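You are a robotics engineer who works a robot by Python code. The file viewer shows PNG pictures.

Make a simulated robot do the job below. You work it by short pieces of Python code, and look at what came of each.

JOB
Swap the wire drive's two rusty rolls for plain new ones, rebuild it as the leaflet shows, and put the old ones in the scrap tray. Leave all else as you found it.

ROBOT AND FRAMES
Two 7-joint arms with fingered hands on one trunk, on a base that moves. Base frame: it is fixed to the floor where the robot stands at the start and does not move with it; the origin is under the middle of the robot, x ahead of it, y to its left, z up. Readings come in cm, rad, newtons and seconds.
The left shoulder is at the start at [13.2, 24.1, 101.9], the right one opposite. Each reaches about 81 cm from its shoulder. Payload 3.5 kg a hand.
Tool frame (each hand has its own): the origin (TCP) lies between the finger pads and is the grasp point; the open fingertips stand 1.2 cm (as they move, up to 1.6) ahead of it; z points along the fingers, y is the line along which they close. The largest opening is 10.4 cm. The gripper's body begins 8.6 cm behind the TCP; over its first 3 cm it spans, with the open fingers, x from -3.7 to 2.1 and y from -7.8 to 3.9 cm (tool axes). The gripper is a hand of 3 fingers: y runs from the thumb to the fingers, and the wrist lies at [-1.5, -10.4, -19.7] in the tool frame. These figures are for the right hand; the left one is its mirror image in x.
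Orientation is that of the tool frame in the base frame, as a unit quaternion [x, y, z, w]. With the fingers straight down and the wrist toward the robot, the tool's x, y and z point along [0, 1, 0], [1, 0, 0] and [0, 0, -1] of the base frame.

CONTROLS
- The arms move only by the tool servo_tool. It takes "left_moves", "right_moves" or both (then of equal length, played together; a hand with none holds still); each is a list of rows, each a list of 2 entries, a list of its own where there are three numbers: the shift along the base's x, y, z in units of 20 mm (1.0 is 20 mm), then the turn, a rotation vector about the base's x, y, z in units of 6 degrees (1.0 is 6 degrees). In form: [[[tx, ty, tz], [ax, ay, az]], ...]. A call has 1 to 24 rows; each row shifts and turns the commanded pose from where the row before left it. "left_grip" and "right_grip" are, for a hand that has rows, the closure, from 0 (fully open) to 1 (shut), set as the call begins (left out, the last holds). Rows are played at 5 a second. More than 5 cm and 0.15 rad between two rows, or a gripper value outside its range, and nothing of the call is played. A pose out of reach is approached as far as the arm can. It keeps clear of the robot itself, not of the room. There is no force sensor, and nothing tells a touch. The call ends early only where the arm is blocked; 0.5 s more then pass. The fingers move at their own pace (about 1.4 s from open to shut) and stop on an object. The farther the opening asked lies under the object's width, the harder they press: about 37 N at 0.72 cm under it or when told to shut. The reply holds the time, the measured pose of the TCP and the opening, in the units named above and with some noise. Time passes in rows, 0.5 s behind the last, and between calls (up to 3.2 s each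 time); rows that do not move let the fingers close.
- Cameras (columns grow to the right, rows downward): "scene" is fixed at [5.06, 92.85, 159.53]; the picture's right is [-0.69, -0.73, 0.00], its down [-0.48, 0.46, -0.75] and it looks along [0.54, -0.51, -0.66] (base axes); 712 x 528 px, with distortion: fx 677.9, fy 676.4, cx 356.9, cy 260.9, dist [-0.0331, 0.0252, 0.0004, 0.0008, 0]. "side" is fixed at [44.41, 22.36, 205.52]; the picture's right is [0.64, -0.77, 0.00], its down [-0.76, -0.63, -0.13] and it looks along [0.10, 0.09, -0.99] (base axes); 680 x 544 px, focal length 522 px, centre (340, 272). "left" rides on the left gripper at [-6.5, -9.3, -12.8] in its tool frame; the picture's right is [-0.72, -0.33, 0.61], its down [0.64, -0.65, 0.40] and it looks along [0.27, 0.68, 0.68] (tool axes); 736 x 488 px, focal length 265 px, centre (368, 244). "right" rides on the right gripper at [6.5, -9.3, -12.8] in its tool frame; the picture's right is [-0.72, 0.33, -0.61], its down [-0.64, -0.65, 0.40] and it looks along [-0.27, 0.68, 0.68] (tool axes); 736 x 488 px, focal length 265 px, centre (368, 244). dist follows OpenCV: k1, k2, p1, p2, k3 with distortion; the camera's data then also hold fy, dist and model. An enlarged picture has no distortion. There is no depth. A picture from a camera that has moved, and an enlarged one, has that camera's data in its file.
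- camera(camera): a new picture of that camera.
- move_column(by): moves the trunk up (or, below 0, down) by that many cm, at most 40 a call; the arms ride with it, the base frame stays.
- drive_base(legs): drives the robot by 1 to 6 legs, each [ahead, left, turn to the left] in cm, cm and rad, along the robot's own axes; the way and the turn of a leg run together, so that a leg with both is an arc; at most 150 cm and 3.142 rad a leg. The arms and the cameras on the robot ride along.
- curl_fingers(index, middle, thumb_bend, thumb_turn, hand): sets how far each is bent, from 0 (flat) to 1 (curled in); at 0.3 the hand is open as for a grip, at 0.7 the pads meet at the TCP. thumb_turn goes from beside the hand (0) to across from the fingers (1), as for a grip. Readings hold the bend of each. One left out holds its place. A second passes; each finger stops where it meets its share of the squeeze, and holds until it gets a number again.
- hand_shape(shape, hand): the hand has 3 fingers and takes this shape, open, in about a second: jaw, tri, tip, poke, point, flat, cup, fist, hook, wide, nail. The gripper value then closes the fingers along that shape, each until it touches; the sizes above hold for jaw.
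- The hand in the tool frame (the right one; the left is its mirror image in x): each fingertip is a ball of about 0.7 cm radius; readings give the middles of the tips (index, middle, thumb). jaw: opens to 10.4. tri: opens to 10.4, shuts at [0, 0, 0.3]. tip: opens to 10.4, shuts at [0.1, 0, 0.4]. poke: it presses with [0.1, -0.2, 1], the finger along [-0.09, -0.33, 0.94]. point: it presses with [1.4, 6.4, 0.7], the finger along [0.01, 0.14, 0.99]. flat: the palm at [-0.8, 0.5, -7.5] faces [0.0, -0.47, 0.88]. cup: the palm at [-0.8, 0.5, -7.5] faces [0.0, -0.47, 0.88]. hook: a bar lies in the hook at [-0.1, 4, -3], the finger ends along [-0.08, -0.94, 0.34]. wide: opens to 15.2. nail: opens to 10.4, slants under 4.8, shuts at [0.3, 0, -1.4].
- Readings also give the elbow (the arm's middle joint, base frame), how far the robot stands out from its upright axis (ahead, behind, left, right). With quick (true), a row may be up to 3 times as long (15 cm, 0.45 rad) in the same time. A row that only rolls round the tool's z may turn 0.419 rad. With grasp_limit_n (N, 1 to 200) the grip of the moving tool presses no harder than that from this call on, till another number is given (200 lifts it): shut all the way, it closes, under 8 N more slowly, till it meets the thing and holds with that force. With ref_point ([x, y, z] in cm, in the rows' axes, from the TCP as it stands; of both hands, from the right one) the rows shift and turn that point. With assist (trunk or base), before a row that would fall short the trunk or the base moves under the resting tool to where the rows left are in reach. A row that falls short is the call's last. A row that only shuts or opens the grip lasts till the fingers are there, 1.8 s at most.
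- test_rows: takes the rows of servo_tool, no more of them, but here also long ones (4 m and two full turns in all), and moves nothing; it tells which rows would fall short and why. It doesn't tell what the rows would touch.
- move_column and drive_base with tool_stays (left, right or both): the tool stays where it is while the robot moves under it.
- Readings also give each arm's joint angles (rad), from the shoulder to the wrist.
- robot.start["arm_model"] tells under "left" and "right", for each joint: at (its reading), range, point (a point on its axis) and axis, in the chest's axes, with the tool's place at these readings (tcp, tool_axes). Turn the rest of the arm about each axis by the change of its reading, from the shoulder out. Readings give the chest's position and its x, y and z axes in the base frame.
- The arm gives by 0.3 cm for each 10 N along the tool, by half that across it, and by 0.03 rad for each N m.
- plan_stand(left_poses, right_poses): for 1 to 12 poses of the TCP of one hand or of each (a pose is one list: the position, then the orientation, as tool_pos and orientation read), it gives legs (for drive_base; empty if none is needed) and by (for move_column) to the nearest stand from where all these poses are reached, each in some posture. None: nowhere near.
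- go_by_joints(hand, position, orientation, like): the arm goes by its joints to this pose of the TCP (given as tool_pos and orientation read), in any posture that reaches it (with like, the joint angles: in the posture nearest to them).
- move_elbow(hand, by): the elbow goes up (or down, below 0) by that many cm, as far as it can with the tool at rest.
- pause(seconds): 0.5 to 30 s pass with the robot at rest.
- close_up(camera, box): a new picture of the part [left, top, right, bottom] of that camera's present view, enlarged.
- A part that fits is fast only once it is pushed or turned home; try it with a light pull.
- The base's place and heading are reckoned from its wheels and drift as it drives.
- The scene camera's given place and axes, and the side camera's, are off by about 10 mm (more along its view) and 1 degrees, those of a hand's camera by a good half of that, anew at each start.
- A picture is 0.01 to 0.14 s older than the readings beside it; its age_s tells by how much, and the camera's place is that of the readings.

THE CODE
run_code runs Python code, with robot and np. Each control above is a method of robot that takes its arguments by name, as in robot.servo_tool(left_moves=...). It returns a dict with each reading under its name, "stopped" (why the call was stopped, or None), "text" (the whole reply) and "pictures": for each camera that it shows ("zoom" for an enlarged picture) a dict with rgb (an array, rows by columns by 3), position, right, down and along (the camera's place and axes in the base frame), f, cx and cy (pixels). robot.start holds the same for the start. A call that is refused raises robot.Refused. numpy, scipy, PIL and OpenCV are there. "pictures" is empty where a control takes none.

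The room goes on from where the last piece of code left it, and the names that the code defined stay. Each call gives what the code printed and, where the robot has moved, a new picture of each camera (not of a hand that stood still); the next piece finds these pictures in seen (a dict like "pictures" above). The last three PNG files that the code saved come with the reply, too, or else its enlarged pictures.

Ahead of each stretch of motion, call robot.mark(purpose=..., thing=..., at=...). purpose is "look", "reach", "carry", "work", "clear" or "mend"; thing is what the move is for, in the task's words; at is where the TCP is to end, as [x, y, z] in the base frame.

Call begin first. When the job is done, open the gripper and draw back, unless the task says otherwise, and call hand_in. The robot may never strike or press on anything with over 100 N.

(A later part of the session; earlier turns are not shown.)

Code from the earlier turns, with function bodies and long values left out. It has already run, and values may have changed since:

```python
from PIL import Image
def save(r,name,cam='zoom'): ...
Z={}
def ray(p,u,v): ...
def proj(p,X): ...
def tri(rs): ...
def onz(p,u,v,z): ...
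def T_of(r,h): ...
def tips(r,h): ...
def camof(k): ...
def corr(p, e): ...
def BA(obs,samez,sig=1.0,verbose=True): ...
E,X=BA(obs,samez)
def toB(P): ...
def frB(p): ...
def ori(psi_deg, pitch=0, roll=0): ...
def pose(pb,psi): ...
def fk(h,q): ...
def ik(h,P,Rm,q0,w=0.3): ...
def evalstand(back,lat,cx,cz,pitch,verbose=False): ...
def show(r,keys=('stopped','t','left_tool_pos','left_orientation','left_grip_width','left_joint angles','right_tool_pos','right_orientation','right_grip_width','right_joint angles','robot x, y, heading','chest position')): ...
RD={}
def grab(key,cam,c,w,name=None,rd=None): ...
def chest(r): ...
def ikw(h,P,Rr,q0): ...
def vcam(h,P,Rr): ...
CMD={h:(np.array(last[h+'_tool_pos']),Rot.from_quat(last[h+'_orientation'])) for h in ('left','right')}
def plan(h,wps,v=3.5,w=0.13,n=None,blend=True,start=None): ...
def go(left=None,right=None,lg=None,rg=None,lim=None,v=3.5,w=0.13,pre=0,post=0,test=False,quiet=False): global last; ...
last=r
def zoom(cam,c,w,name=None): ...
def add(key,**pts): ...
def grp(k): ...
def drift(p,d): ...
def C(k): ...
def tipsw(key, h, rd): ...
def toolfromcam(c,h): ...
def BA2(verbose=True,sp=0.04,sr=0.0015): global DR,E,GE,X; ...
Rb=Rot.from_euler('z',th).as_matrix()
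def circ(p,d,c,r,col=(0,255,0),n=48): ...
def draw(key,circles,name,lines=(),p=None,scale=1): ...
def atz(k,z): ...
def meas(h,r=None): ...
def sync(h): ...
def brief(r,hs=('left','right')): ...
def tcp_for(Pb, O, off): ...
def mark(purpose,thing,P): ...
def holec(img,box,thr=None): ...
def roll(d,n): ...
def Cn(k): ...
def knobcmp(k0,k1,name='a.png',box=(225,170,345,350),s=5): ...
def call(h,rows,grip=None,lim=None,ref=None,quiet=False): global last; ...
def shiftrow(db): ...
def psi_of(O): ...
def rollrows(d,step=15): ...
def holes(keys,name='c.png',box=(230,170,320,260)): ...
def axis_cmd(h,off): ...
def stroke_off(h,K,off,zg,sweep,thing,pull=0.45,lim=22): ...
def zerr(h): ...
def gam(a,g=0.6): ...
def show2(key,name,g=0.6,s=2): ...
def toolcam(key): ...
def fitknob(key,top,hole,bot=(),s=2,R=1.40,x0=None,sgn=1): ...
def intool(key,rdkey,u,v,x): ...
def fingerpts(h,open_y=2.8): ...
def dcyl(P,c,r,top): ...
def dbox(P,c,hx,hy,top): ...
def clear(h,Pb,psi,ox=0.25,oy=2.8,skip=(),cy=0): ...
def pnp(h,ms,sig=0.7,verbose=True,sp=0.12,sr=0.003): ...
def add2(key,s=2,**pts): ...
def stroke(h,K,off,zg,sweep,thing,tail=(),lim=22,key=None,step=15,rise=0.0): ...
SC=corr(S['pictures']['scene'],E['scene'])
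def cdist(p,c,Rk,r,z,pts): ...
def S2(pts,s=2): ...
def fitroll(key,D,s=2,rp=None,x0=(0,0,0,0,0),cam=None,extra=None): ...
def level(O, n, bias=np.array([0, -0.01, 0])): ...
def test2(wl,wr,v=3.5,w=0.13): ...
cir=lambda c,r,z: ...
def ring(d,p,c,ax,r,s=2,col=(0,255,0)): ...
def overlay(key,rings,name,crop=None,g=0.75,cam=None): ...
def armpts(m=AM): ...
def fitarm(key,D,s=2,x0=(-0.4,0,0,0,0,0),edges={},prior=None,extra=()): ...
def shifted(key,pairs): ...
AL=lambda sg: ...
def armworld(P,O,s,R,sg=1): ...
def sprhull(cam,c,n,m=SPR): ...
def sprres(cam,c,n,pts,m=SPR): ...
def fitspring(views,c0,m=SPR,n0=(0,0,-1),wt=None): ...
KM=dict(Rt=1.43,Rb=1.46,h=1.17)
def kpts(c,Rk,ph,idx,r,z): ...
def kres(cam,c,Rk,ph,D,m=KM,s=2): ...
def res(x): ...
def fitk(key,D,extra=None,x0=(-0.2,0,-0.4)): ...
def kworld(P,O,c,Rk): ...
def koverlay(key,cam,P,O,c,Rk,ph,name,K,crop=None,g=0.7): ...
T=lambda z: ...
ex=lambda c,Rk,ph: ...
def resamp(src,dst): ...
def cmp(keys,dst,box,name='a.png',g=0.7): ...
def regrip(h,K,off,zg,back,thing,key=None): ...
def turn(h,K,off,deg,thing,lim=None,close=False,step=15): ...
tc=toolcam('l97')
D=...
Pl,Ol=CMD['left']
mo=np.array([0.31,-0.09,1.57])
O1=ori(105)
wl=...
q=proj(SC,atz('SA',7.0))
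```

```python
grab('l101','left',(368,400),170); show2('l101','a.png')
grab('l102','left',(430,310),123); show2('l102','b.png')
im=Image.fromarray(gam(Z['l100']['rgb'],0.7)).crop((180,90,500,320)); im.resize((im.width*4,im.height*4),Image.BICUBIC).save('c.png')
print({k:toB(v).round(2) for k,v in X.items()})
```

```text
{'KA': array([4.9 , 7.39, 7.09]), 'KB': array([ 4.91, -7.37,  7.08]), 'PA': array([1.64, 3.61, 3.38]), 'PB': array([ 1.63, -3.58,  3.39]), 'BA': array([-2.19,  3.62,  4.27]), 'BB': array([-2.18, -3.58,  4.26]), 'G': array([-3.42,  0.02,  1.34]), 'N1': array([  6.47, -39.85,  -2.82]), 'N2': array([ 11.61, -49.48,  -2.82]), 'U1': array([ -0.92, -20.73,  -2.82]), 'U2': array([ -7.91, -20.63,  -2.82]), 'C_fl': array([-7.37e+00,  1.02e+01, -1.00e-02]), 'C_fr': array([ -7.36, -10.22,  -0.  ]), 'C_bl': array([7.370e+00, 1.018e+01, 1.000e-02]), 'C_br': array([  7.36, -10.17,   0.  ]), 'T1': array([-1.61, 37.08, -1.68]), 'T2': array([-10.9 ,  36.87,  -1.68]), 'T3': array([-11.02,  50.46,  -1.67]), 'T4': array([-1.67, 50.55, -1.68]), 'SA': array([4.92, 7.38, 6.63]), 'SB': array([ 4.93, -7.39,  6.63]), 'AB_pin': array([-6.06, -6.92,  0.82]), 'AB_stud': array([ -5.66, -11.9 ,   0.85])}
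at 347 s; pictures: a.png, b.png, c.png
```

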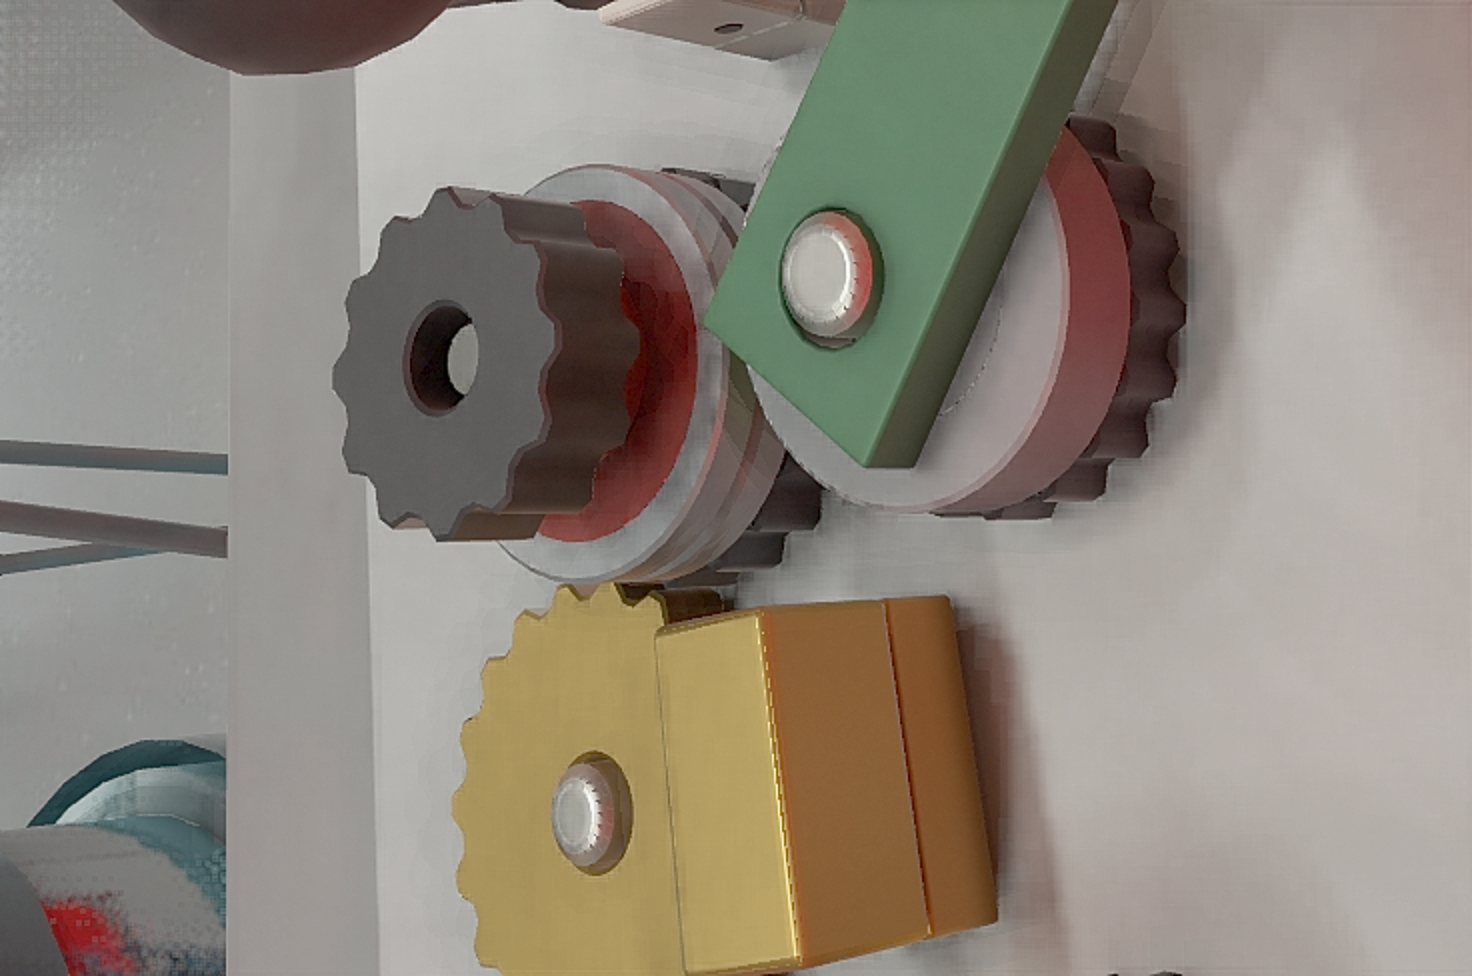

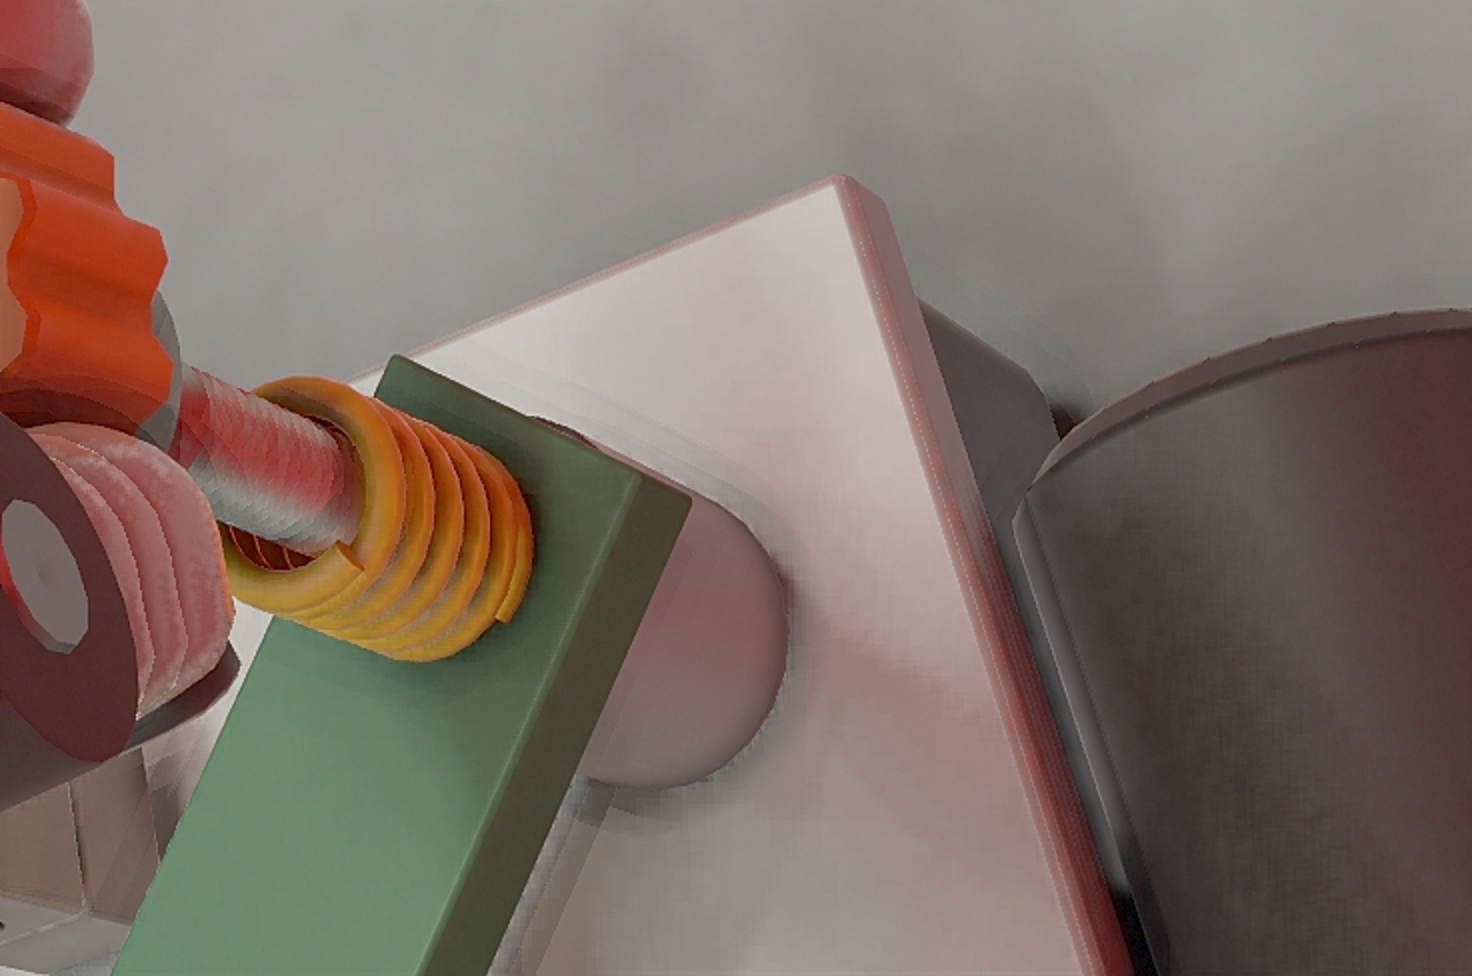

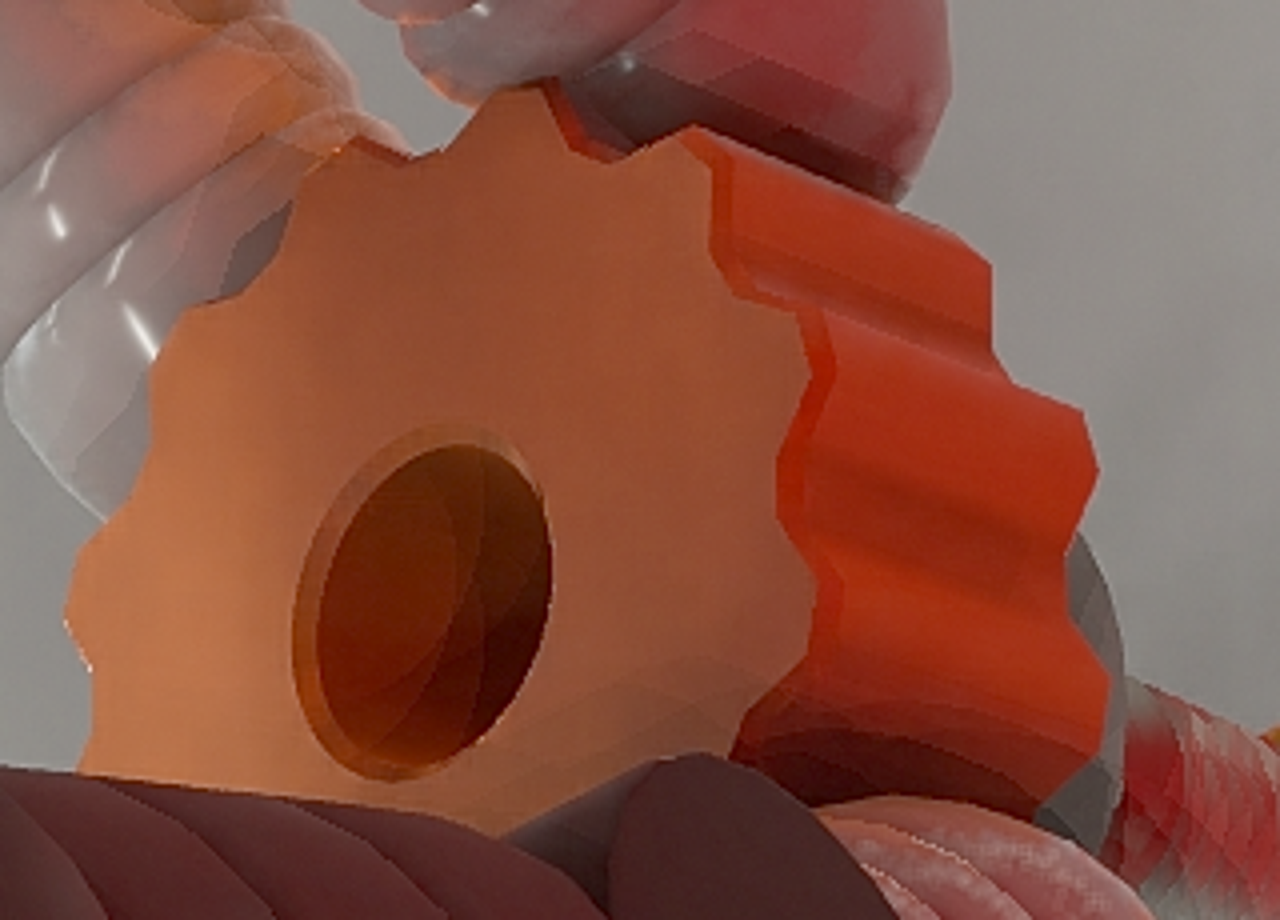

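```python
P,O,camf=pnp('left',[('l101','PA',(818,271),2),('l101','BA',(440,358),2),('l101','G',(575,813),2),('l102','C_bl',(840,176),2)])
D=dict(top=[(0,(618.5,224.5)),(1,(707.5,256)),(2,(762.5,352.5)),(3,(766,485)),(9,(396.5,471)),(10,(445,350)),(11,(521,262.5))],
       bot=[(1,(846.5,305)),(2,(905,400)),(3,(913,537.5))],hole=(571,481.5))
c,Rk,ph=fitk('l100',D,x0=(0.3,0,-0.4))
t,n=kworld(P,O,c,Rk)
koverlay('l100',camf('l100'),P,O,c,Rk,ph,'a.png','SA')
koverlay('sc124',Cn('sc124'),P,O,c,Rk,ph,'b.png','SA')
```

```text
pnp [5.3  7.51 9.  ] shift [ 0.04 -0.1  -0.05] [-0.2   0.03 -0.05] sd [0.02 0.02 0.02] res [ 0.5 -0.2 -1.6 -0.8  1.   0.3  0.1  0.5] vs cmd [ 0.1  -0.03  0.03] [ 0.04 -0.03  0.01]
l100 top [ 0.61 -0.07 -0.26] axis [-0.085 -0.011  0.996] phase 128.9 rms 1.24
top [4.72 7.28 9.26] mouth [4.89 7.31 7.32] axis [ 0.086  0.012 -0.996]
at 347 s; pictures: a.png, b.png
```

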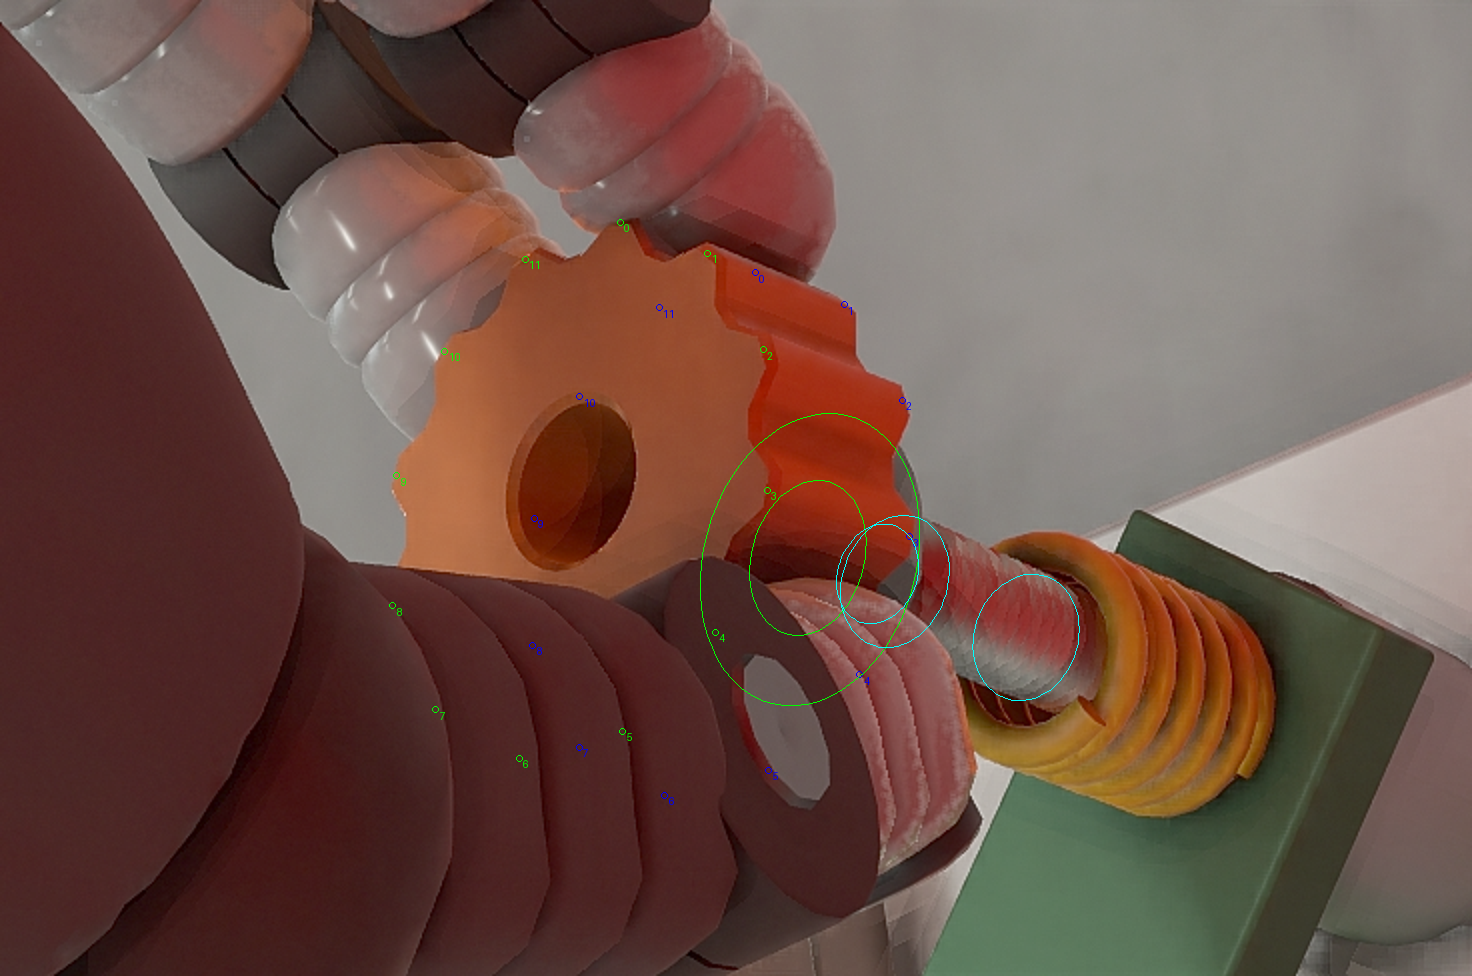

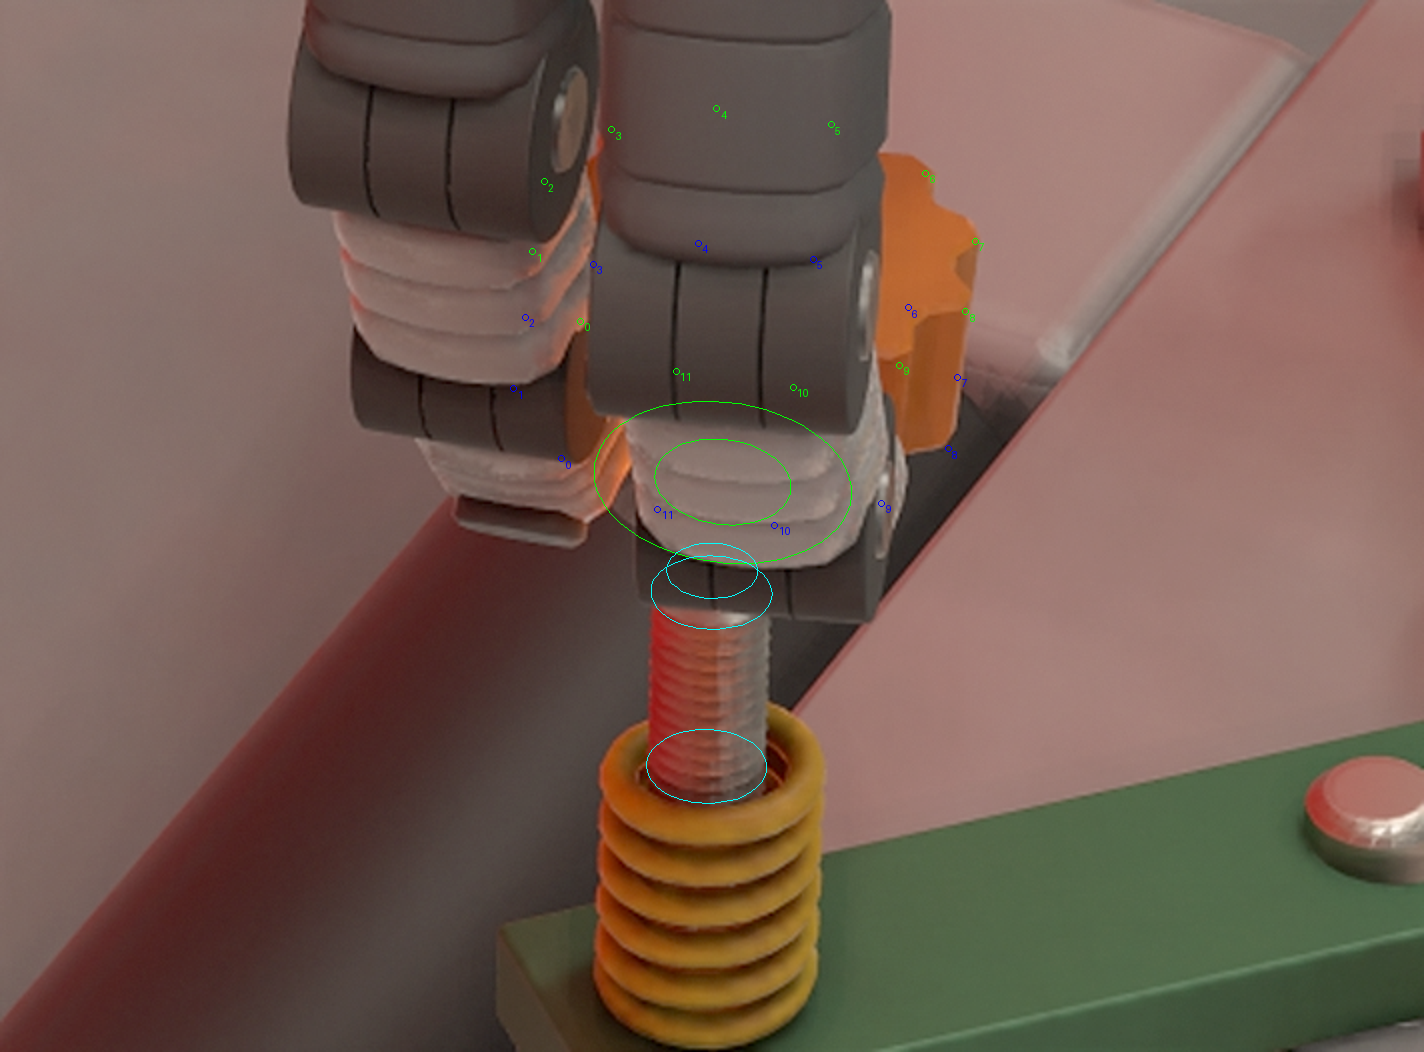

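```python
csc=dict(Cn('sc124'))
DS=dict(top=[(6,(919,165)),(7,(972,232)),(8,(957,307)),(9,(892,355))],bot=[(8,(941,445))])
def ex(c_,Rk_,ph_):
    r=[]
    for nm,rr,z in (('top',KM['Rt'],0),('bot',KM['Rb'],KM['h'])):
        r+=list(0.7*(proj(csc,P+O.apply(kpts(c_,Rk_,ph_,[i for i,_ in DS[nm]],rr,z))).T-S2([u for _,u in DS[nm]])).ravel())
    return r
c,Rk,ph=fitk('l100',D,extra=ex,x0=(0.3,0,-0.4)); t,n=kworld(P,O,c,Rk)
nk=Rk.apply([0,0,1]); mo=c+1.95*nk; print('mouth tool',mo.round(2))
CMD_save=CMD['left']; CMD['left']=(P,O)
O2=level(O,nk,bias=np.zeros(3)); print((np.degrees((O2*O.inv()).as_rotvec())@Rb).round(2))
wl=[(tcp_for([4.92,7.38,6.95],O2,mo),O2,0.5),(tcp_for([4.92,7.38,5.4],O2,mo),O2,0.8)]
rows,_=plan('left',wl,1,0.05); print(len(rows))
print(robot.test_rows(left_moves=rows+rollrows(-210,15))['text'])
print(robot.start['arm_model']['left'])
```

```text
l100 top [ 0.58 -0.11 -0.31] axis [-0.093 -0.01   0.996] phase 129.1 rms 1.26
top [4.76 7.26 9.31] mouth [4.94 7.28 7.37] axis [ 0.093  0.015 -0.996]
mouth tool [ 0.4  -0.13  1.64]
[-0.84  5.35  0.  ]
4
every row is in reach
left fingertips at the last pose, as now bent (base frame): [[62.9, 30.9, 96.0], [64.7, 30.7, 96.2], [63.4, 34.1, 96.1]]
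{'at': [2.96008, 1.22906, -1.43571, 1.92807, 1.91567, -2.0101, 0.78697], 'range': [[-1.15192, 2.96706], [-0.40143, 2.56563], [-2.56563, 2.56563], [0.03491, 2.51327], [-2.86234, 2.86234], [-2.00713, 2.00713], [-3.00197, 3.00197]], 'point': [[2.0, 17.35, 0.0], [2.0, 24.05, 0.0], [2.55, 32.58, 2.98], [3.93, 51.51, 12.65], [4.24, 48.01, 21.33], [4.48, 35.88, 35.86], [9.01, 35.87, 32.73]], 'axis': [[0.0, -1.0, 0.0], [-0.9836, 0.0, 0.1806], [-0.0605, -0.9421, -0.3297], [0.9975, -0.0451, -0.0541], [-0.0126, 0.6407, -0.7677], [-0.4025, -0.7061, -0.5827], [-0.8231, 0.0005, 0.5679]], 'slides': [False, False, False, False, False, False, False], 'tcp': [20.61, 34.36, 20.44], 'tool_axes': [[0.0004, 1.0, -0.0003], [0.9489, -0.0003, 0.3156], [0.3156, -0.0004, -0.9489]]}
at 347 s; pictures: scene, side
```

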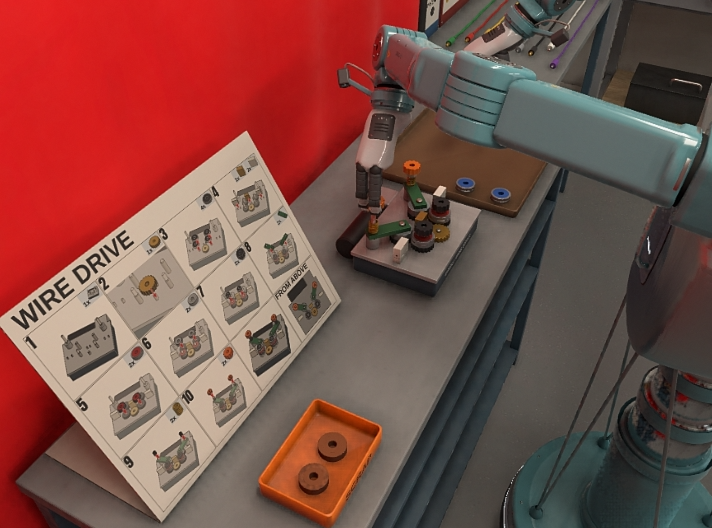

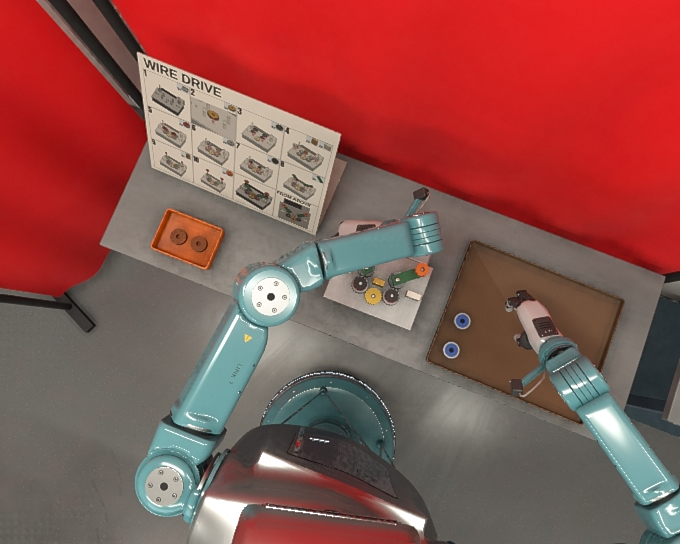

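```python
Pt=tcp_for([4.92,7.38,6.85],O2,mo)
mark('carry','left orange knob',Pt)
go(left=[(Pt,O2,0.5)],w=0.04)
grab('l103','left',(368,297),123); grab('l104','left',(372,410),170); grab('l105','left',(430,310),123)
grab('sc125','scene',q,60)
show2('l104','a.png'); show2('l105','b.png'); show2('l103','c.png')
```

```text
left t 348.5 B [5.43 7.82 8.43] err [ 0.01  0.19 -0.01] rd [-0.2   0.14 -0.11] deg [ 0.12 -0.14  0.18] w 1.89 tips [[-0.59, 1.33, 0.26], [1.21, 1.54, 0.35], [-0.01, -1.9, 0.27]] q [ 1.74 -0.04 -1.95  0.81  1.62 -1.95  2.58]
at 349 s; pictures: scene, left, side, a.png, b.png, c.png
```

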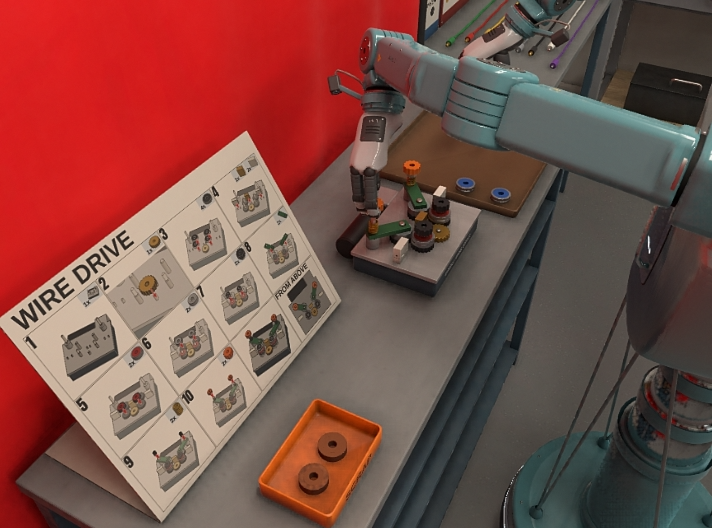

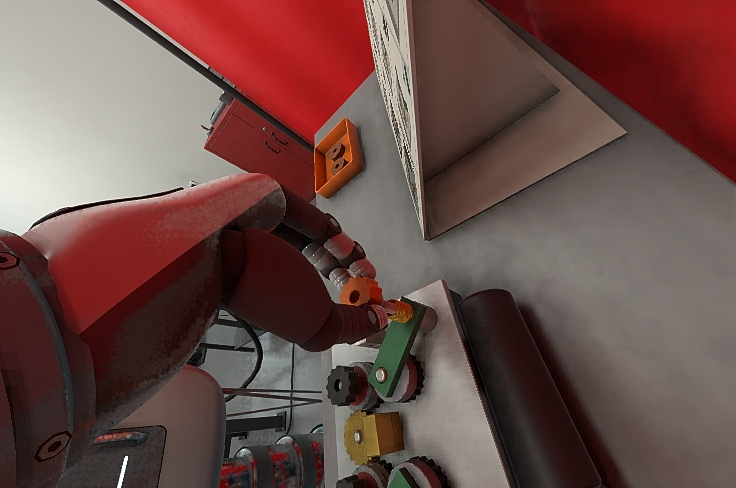

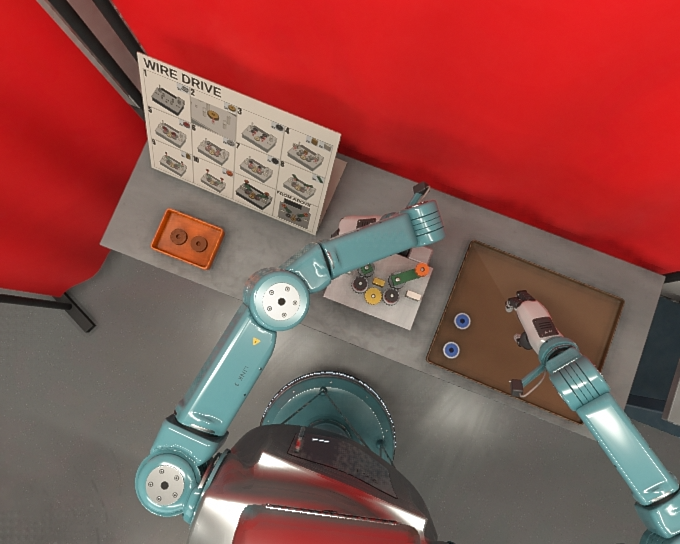

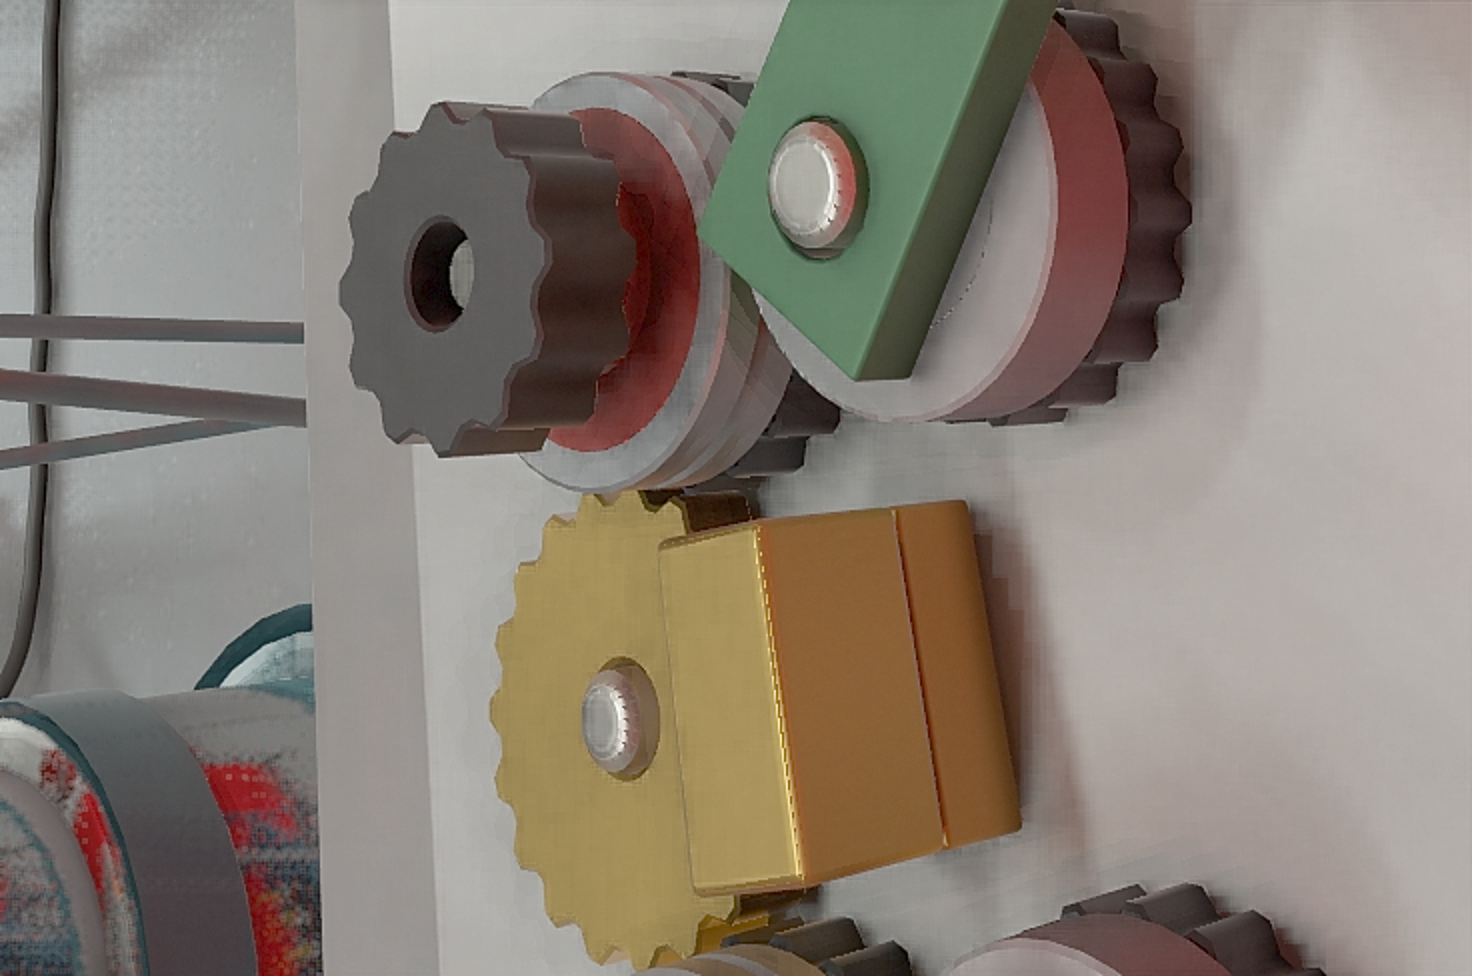

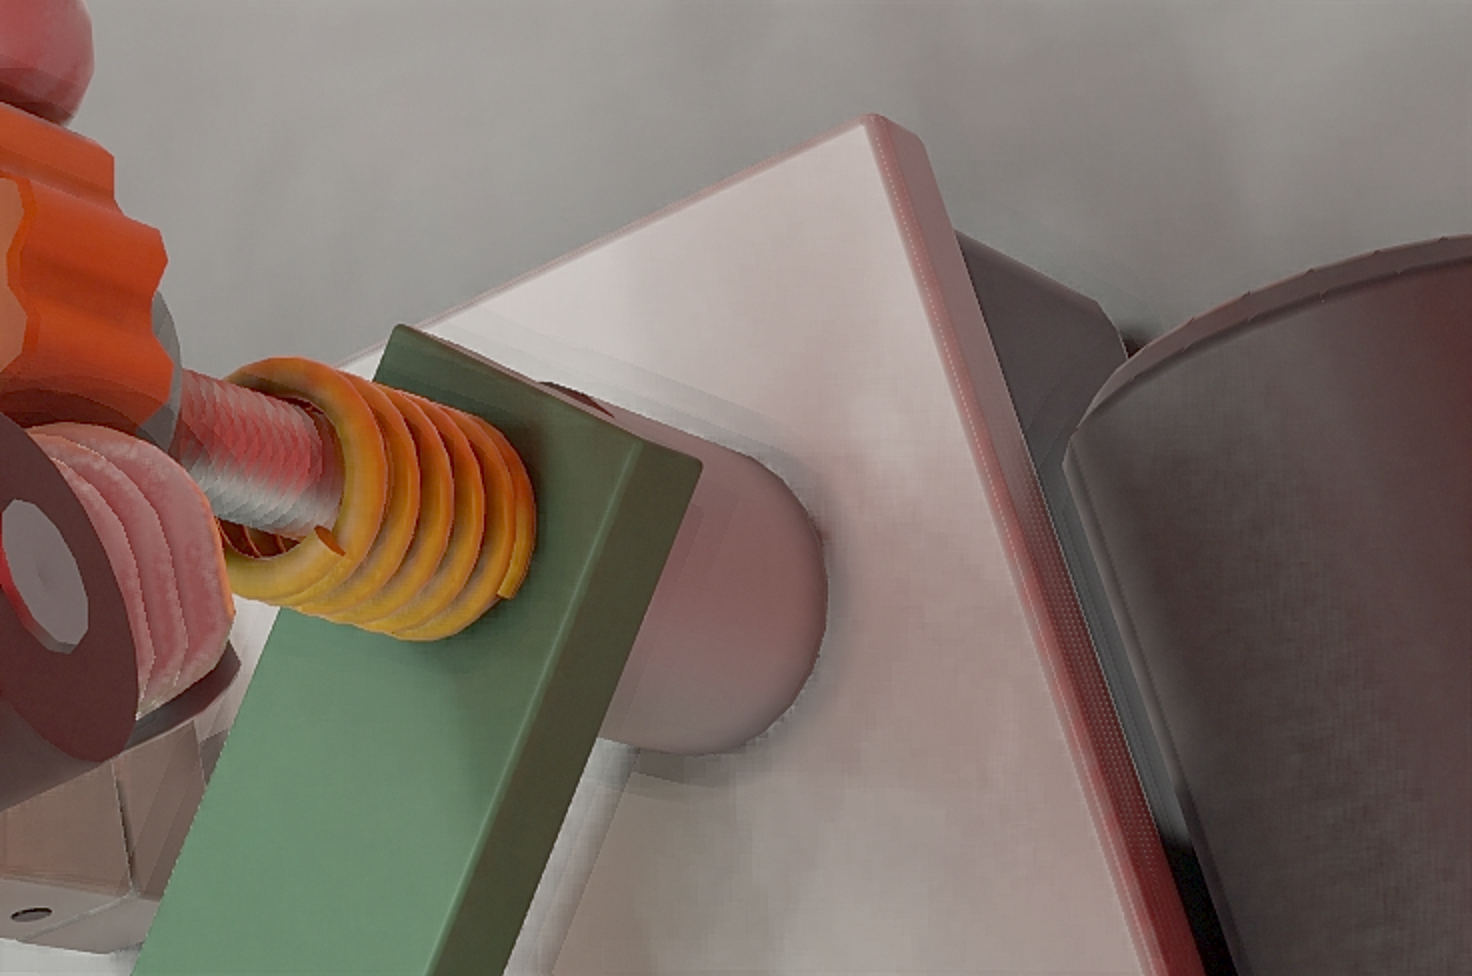

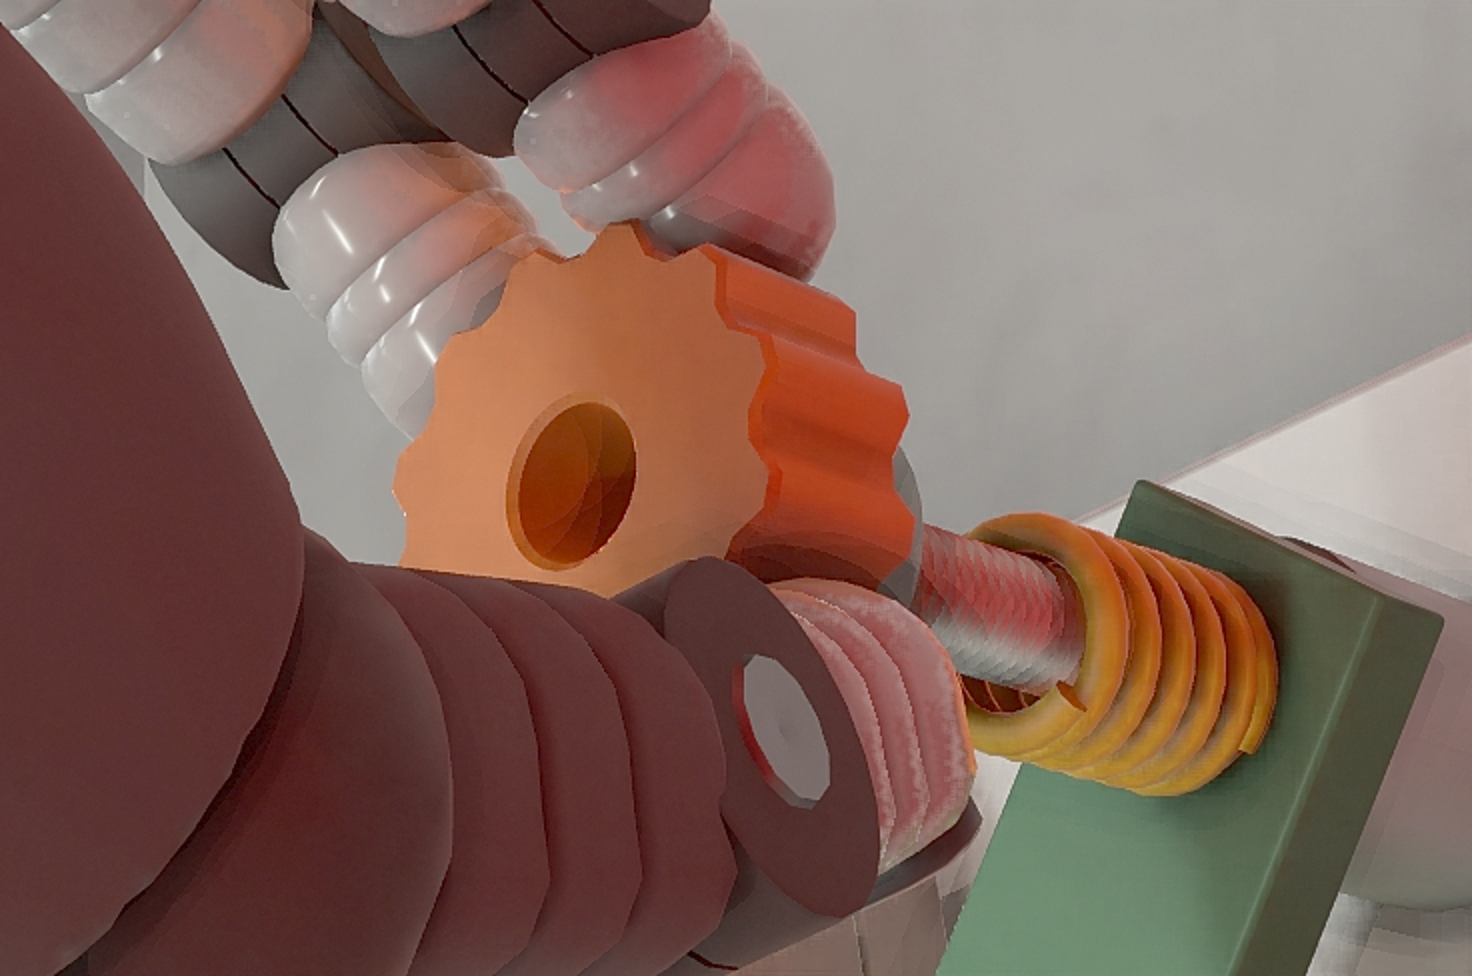

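```python
P,O,camf=pnp('left',[('l104','PA',(803,183),2),('l104','BA',(439,273),2),('l104','G',(602,719),2),('l105','C_bl',(872,116),2)])
t,n=kworld(P,O,c,Rk)
koverlay('l103',camf('l103'),P,O,c,Rk,ph,'a.png','SA')
koverlay('sc125',Cn('sc125'),P,O,c,Rk,ph,'b.png','SA')
```

```text
pnp [5.42 7.67 8.44] shift [-0.02 -0.15  0.01] [-0.1  -0.07  0.02] sd [0.02 0.02 0.02] res [ 0.2 -0.2 -1.9 -0.4  1.6  0.1  0.2  0.5] vs cmd [-0.01  0.04 -0.  ] [ 0.02 -0.22  0.21]
top [4.91 7.42 8.79] mouth [4.92 7.42 6.84] axis [ 0.004  0.    -1.   ]
at 349 s; pictures: a.png, b.png
```

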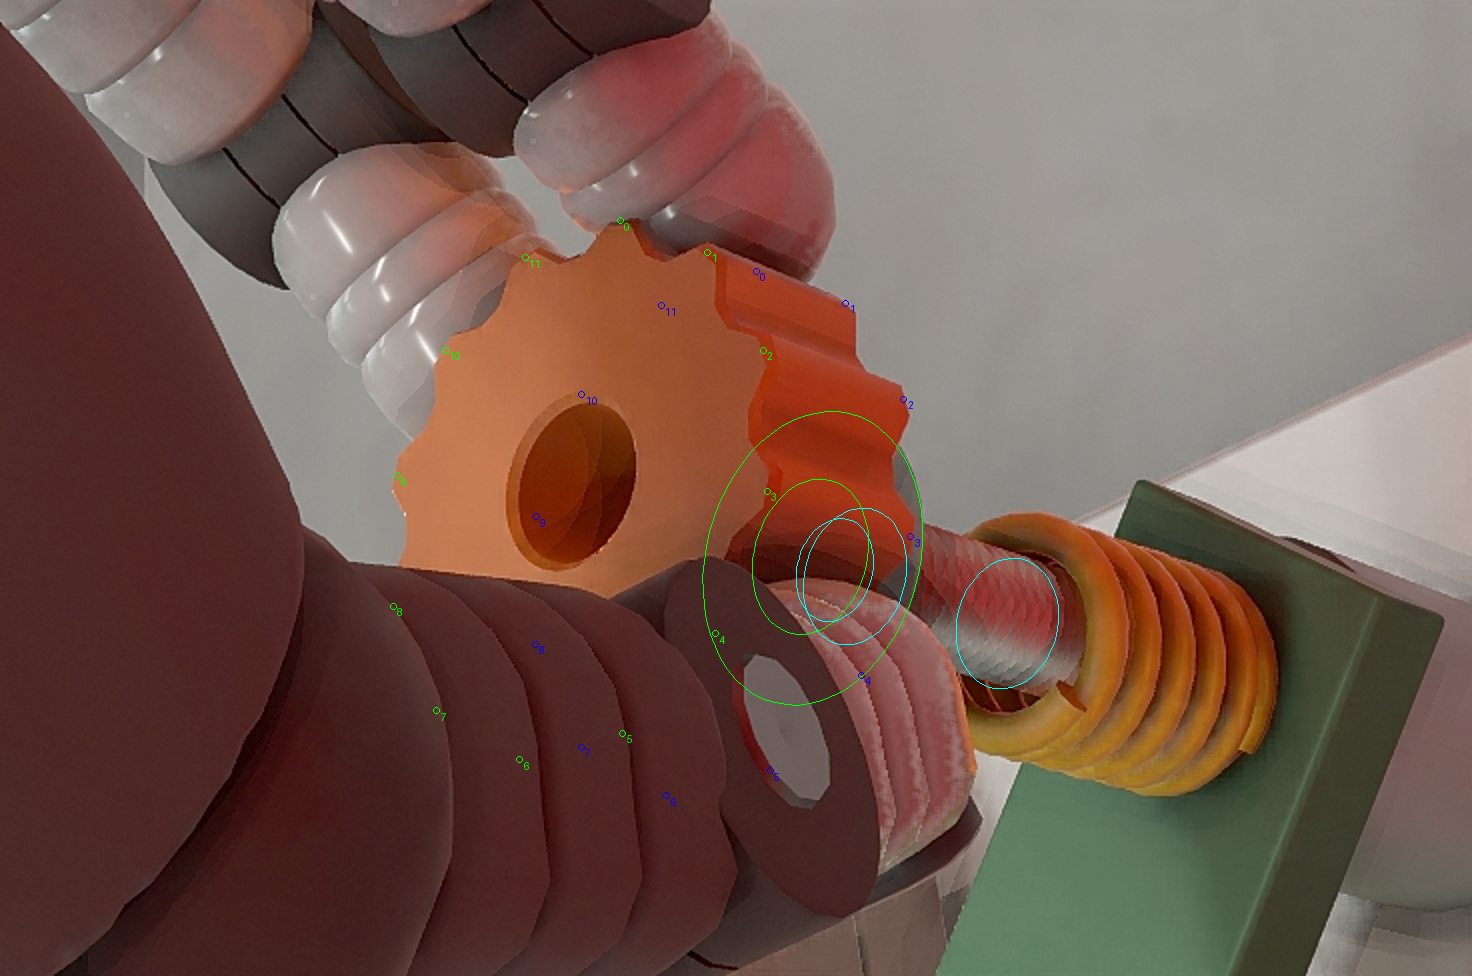

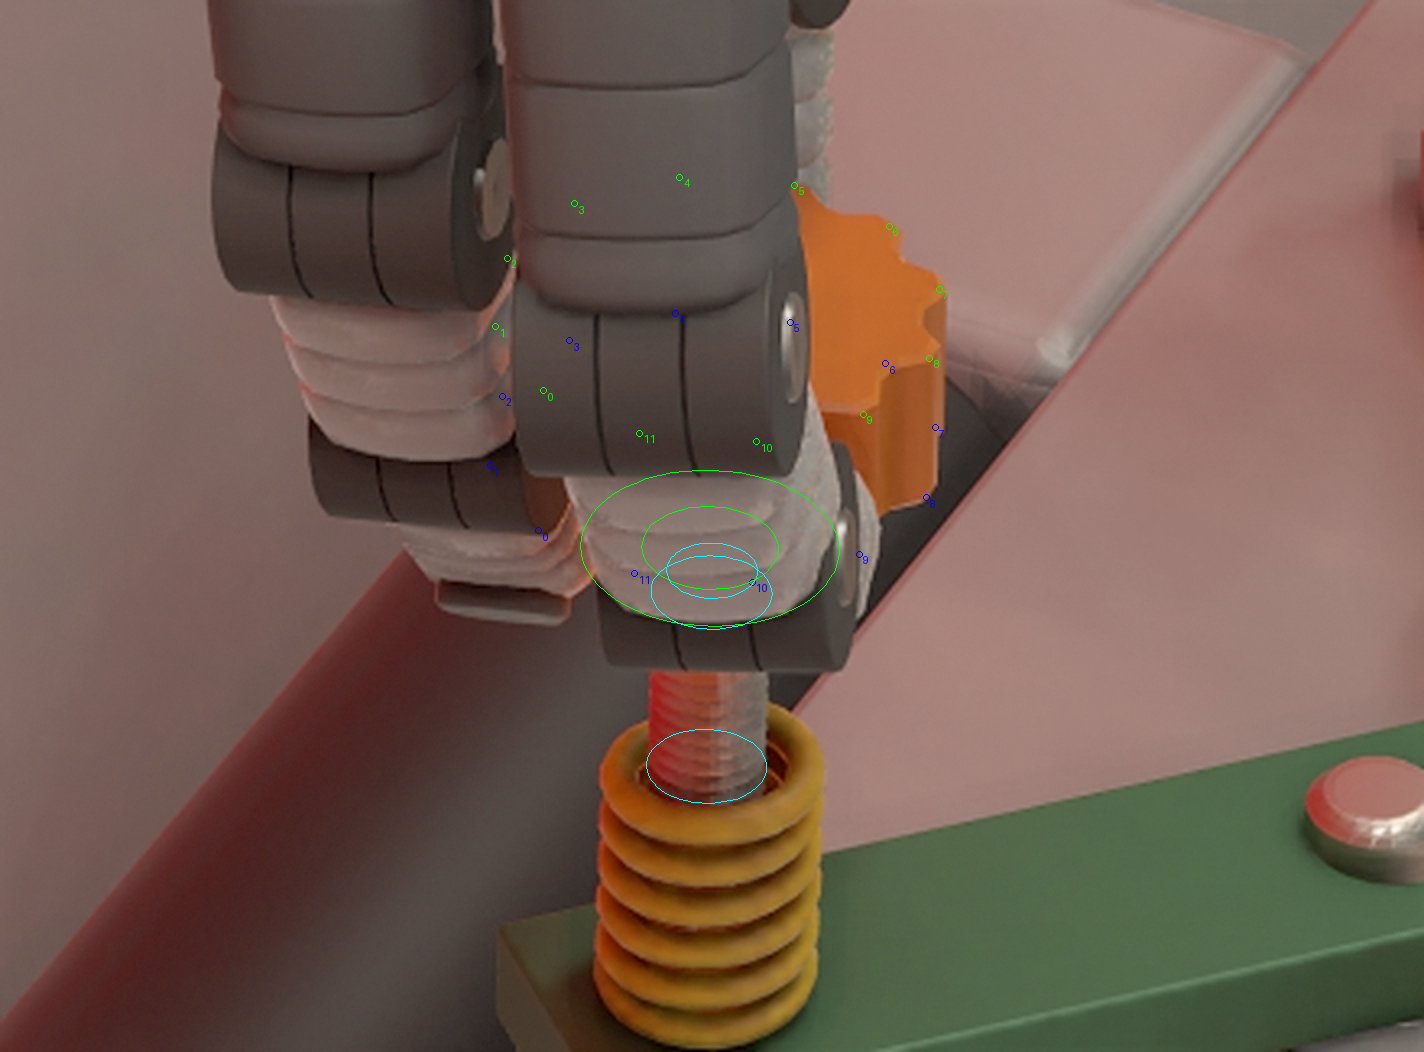

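```python
CMD['left']=(P,O)
Pt=tcp_for([4.92,7.385,5.6],O,mo)
mark('carry','left orange knob',Pt)
go(left=[(Pt,O,0.3)])
grab('l106','left',(368,297),123); grab('l107','left',(372,410),170); grab('l108','left',(430,310),123)
grab('sc126','scene',q,60)
show2('l107','a.png'); show2('l108','b.png'); knobcmp('l103','l106','c.png',box=(190,100,490,330),s=2)
print(zerr('left'))
```

```text
left t 349.9 B [5.44 7.73 7.15] err [ 0.02  0.09 -0.05] rd [-0.02  0.07 -0.22] deg [ 0.26 -0.01  0.01] w 1.28 tips [[-0.62, 0.87, 0.46], [1.11, 1.24, 0.37], [0.04, -1.63, 0.24]] q [ 1.66 -0.04 -1.85  0.78  1.49 -1.98  2.57]
-0.13423116504947075
at 350 s; pictures: scene, left, side, a.png, b.png, c.png
```

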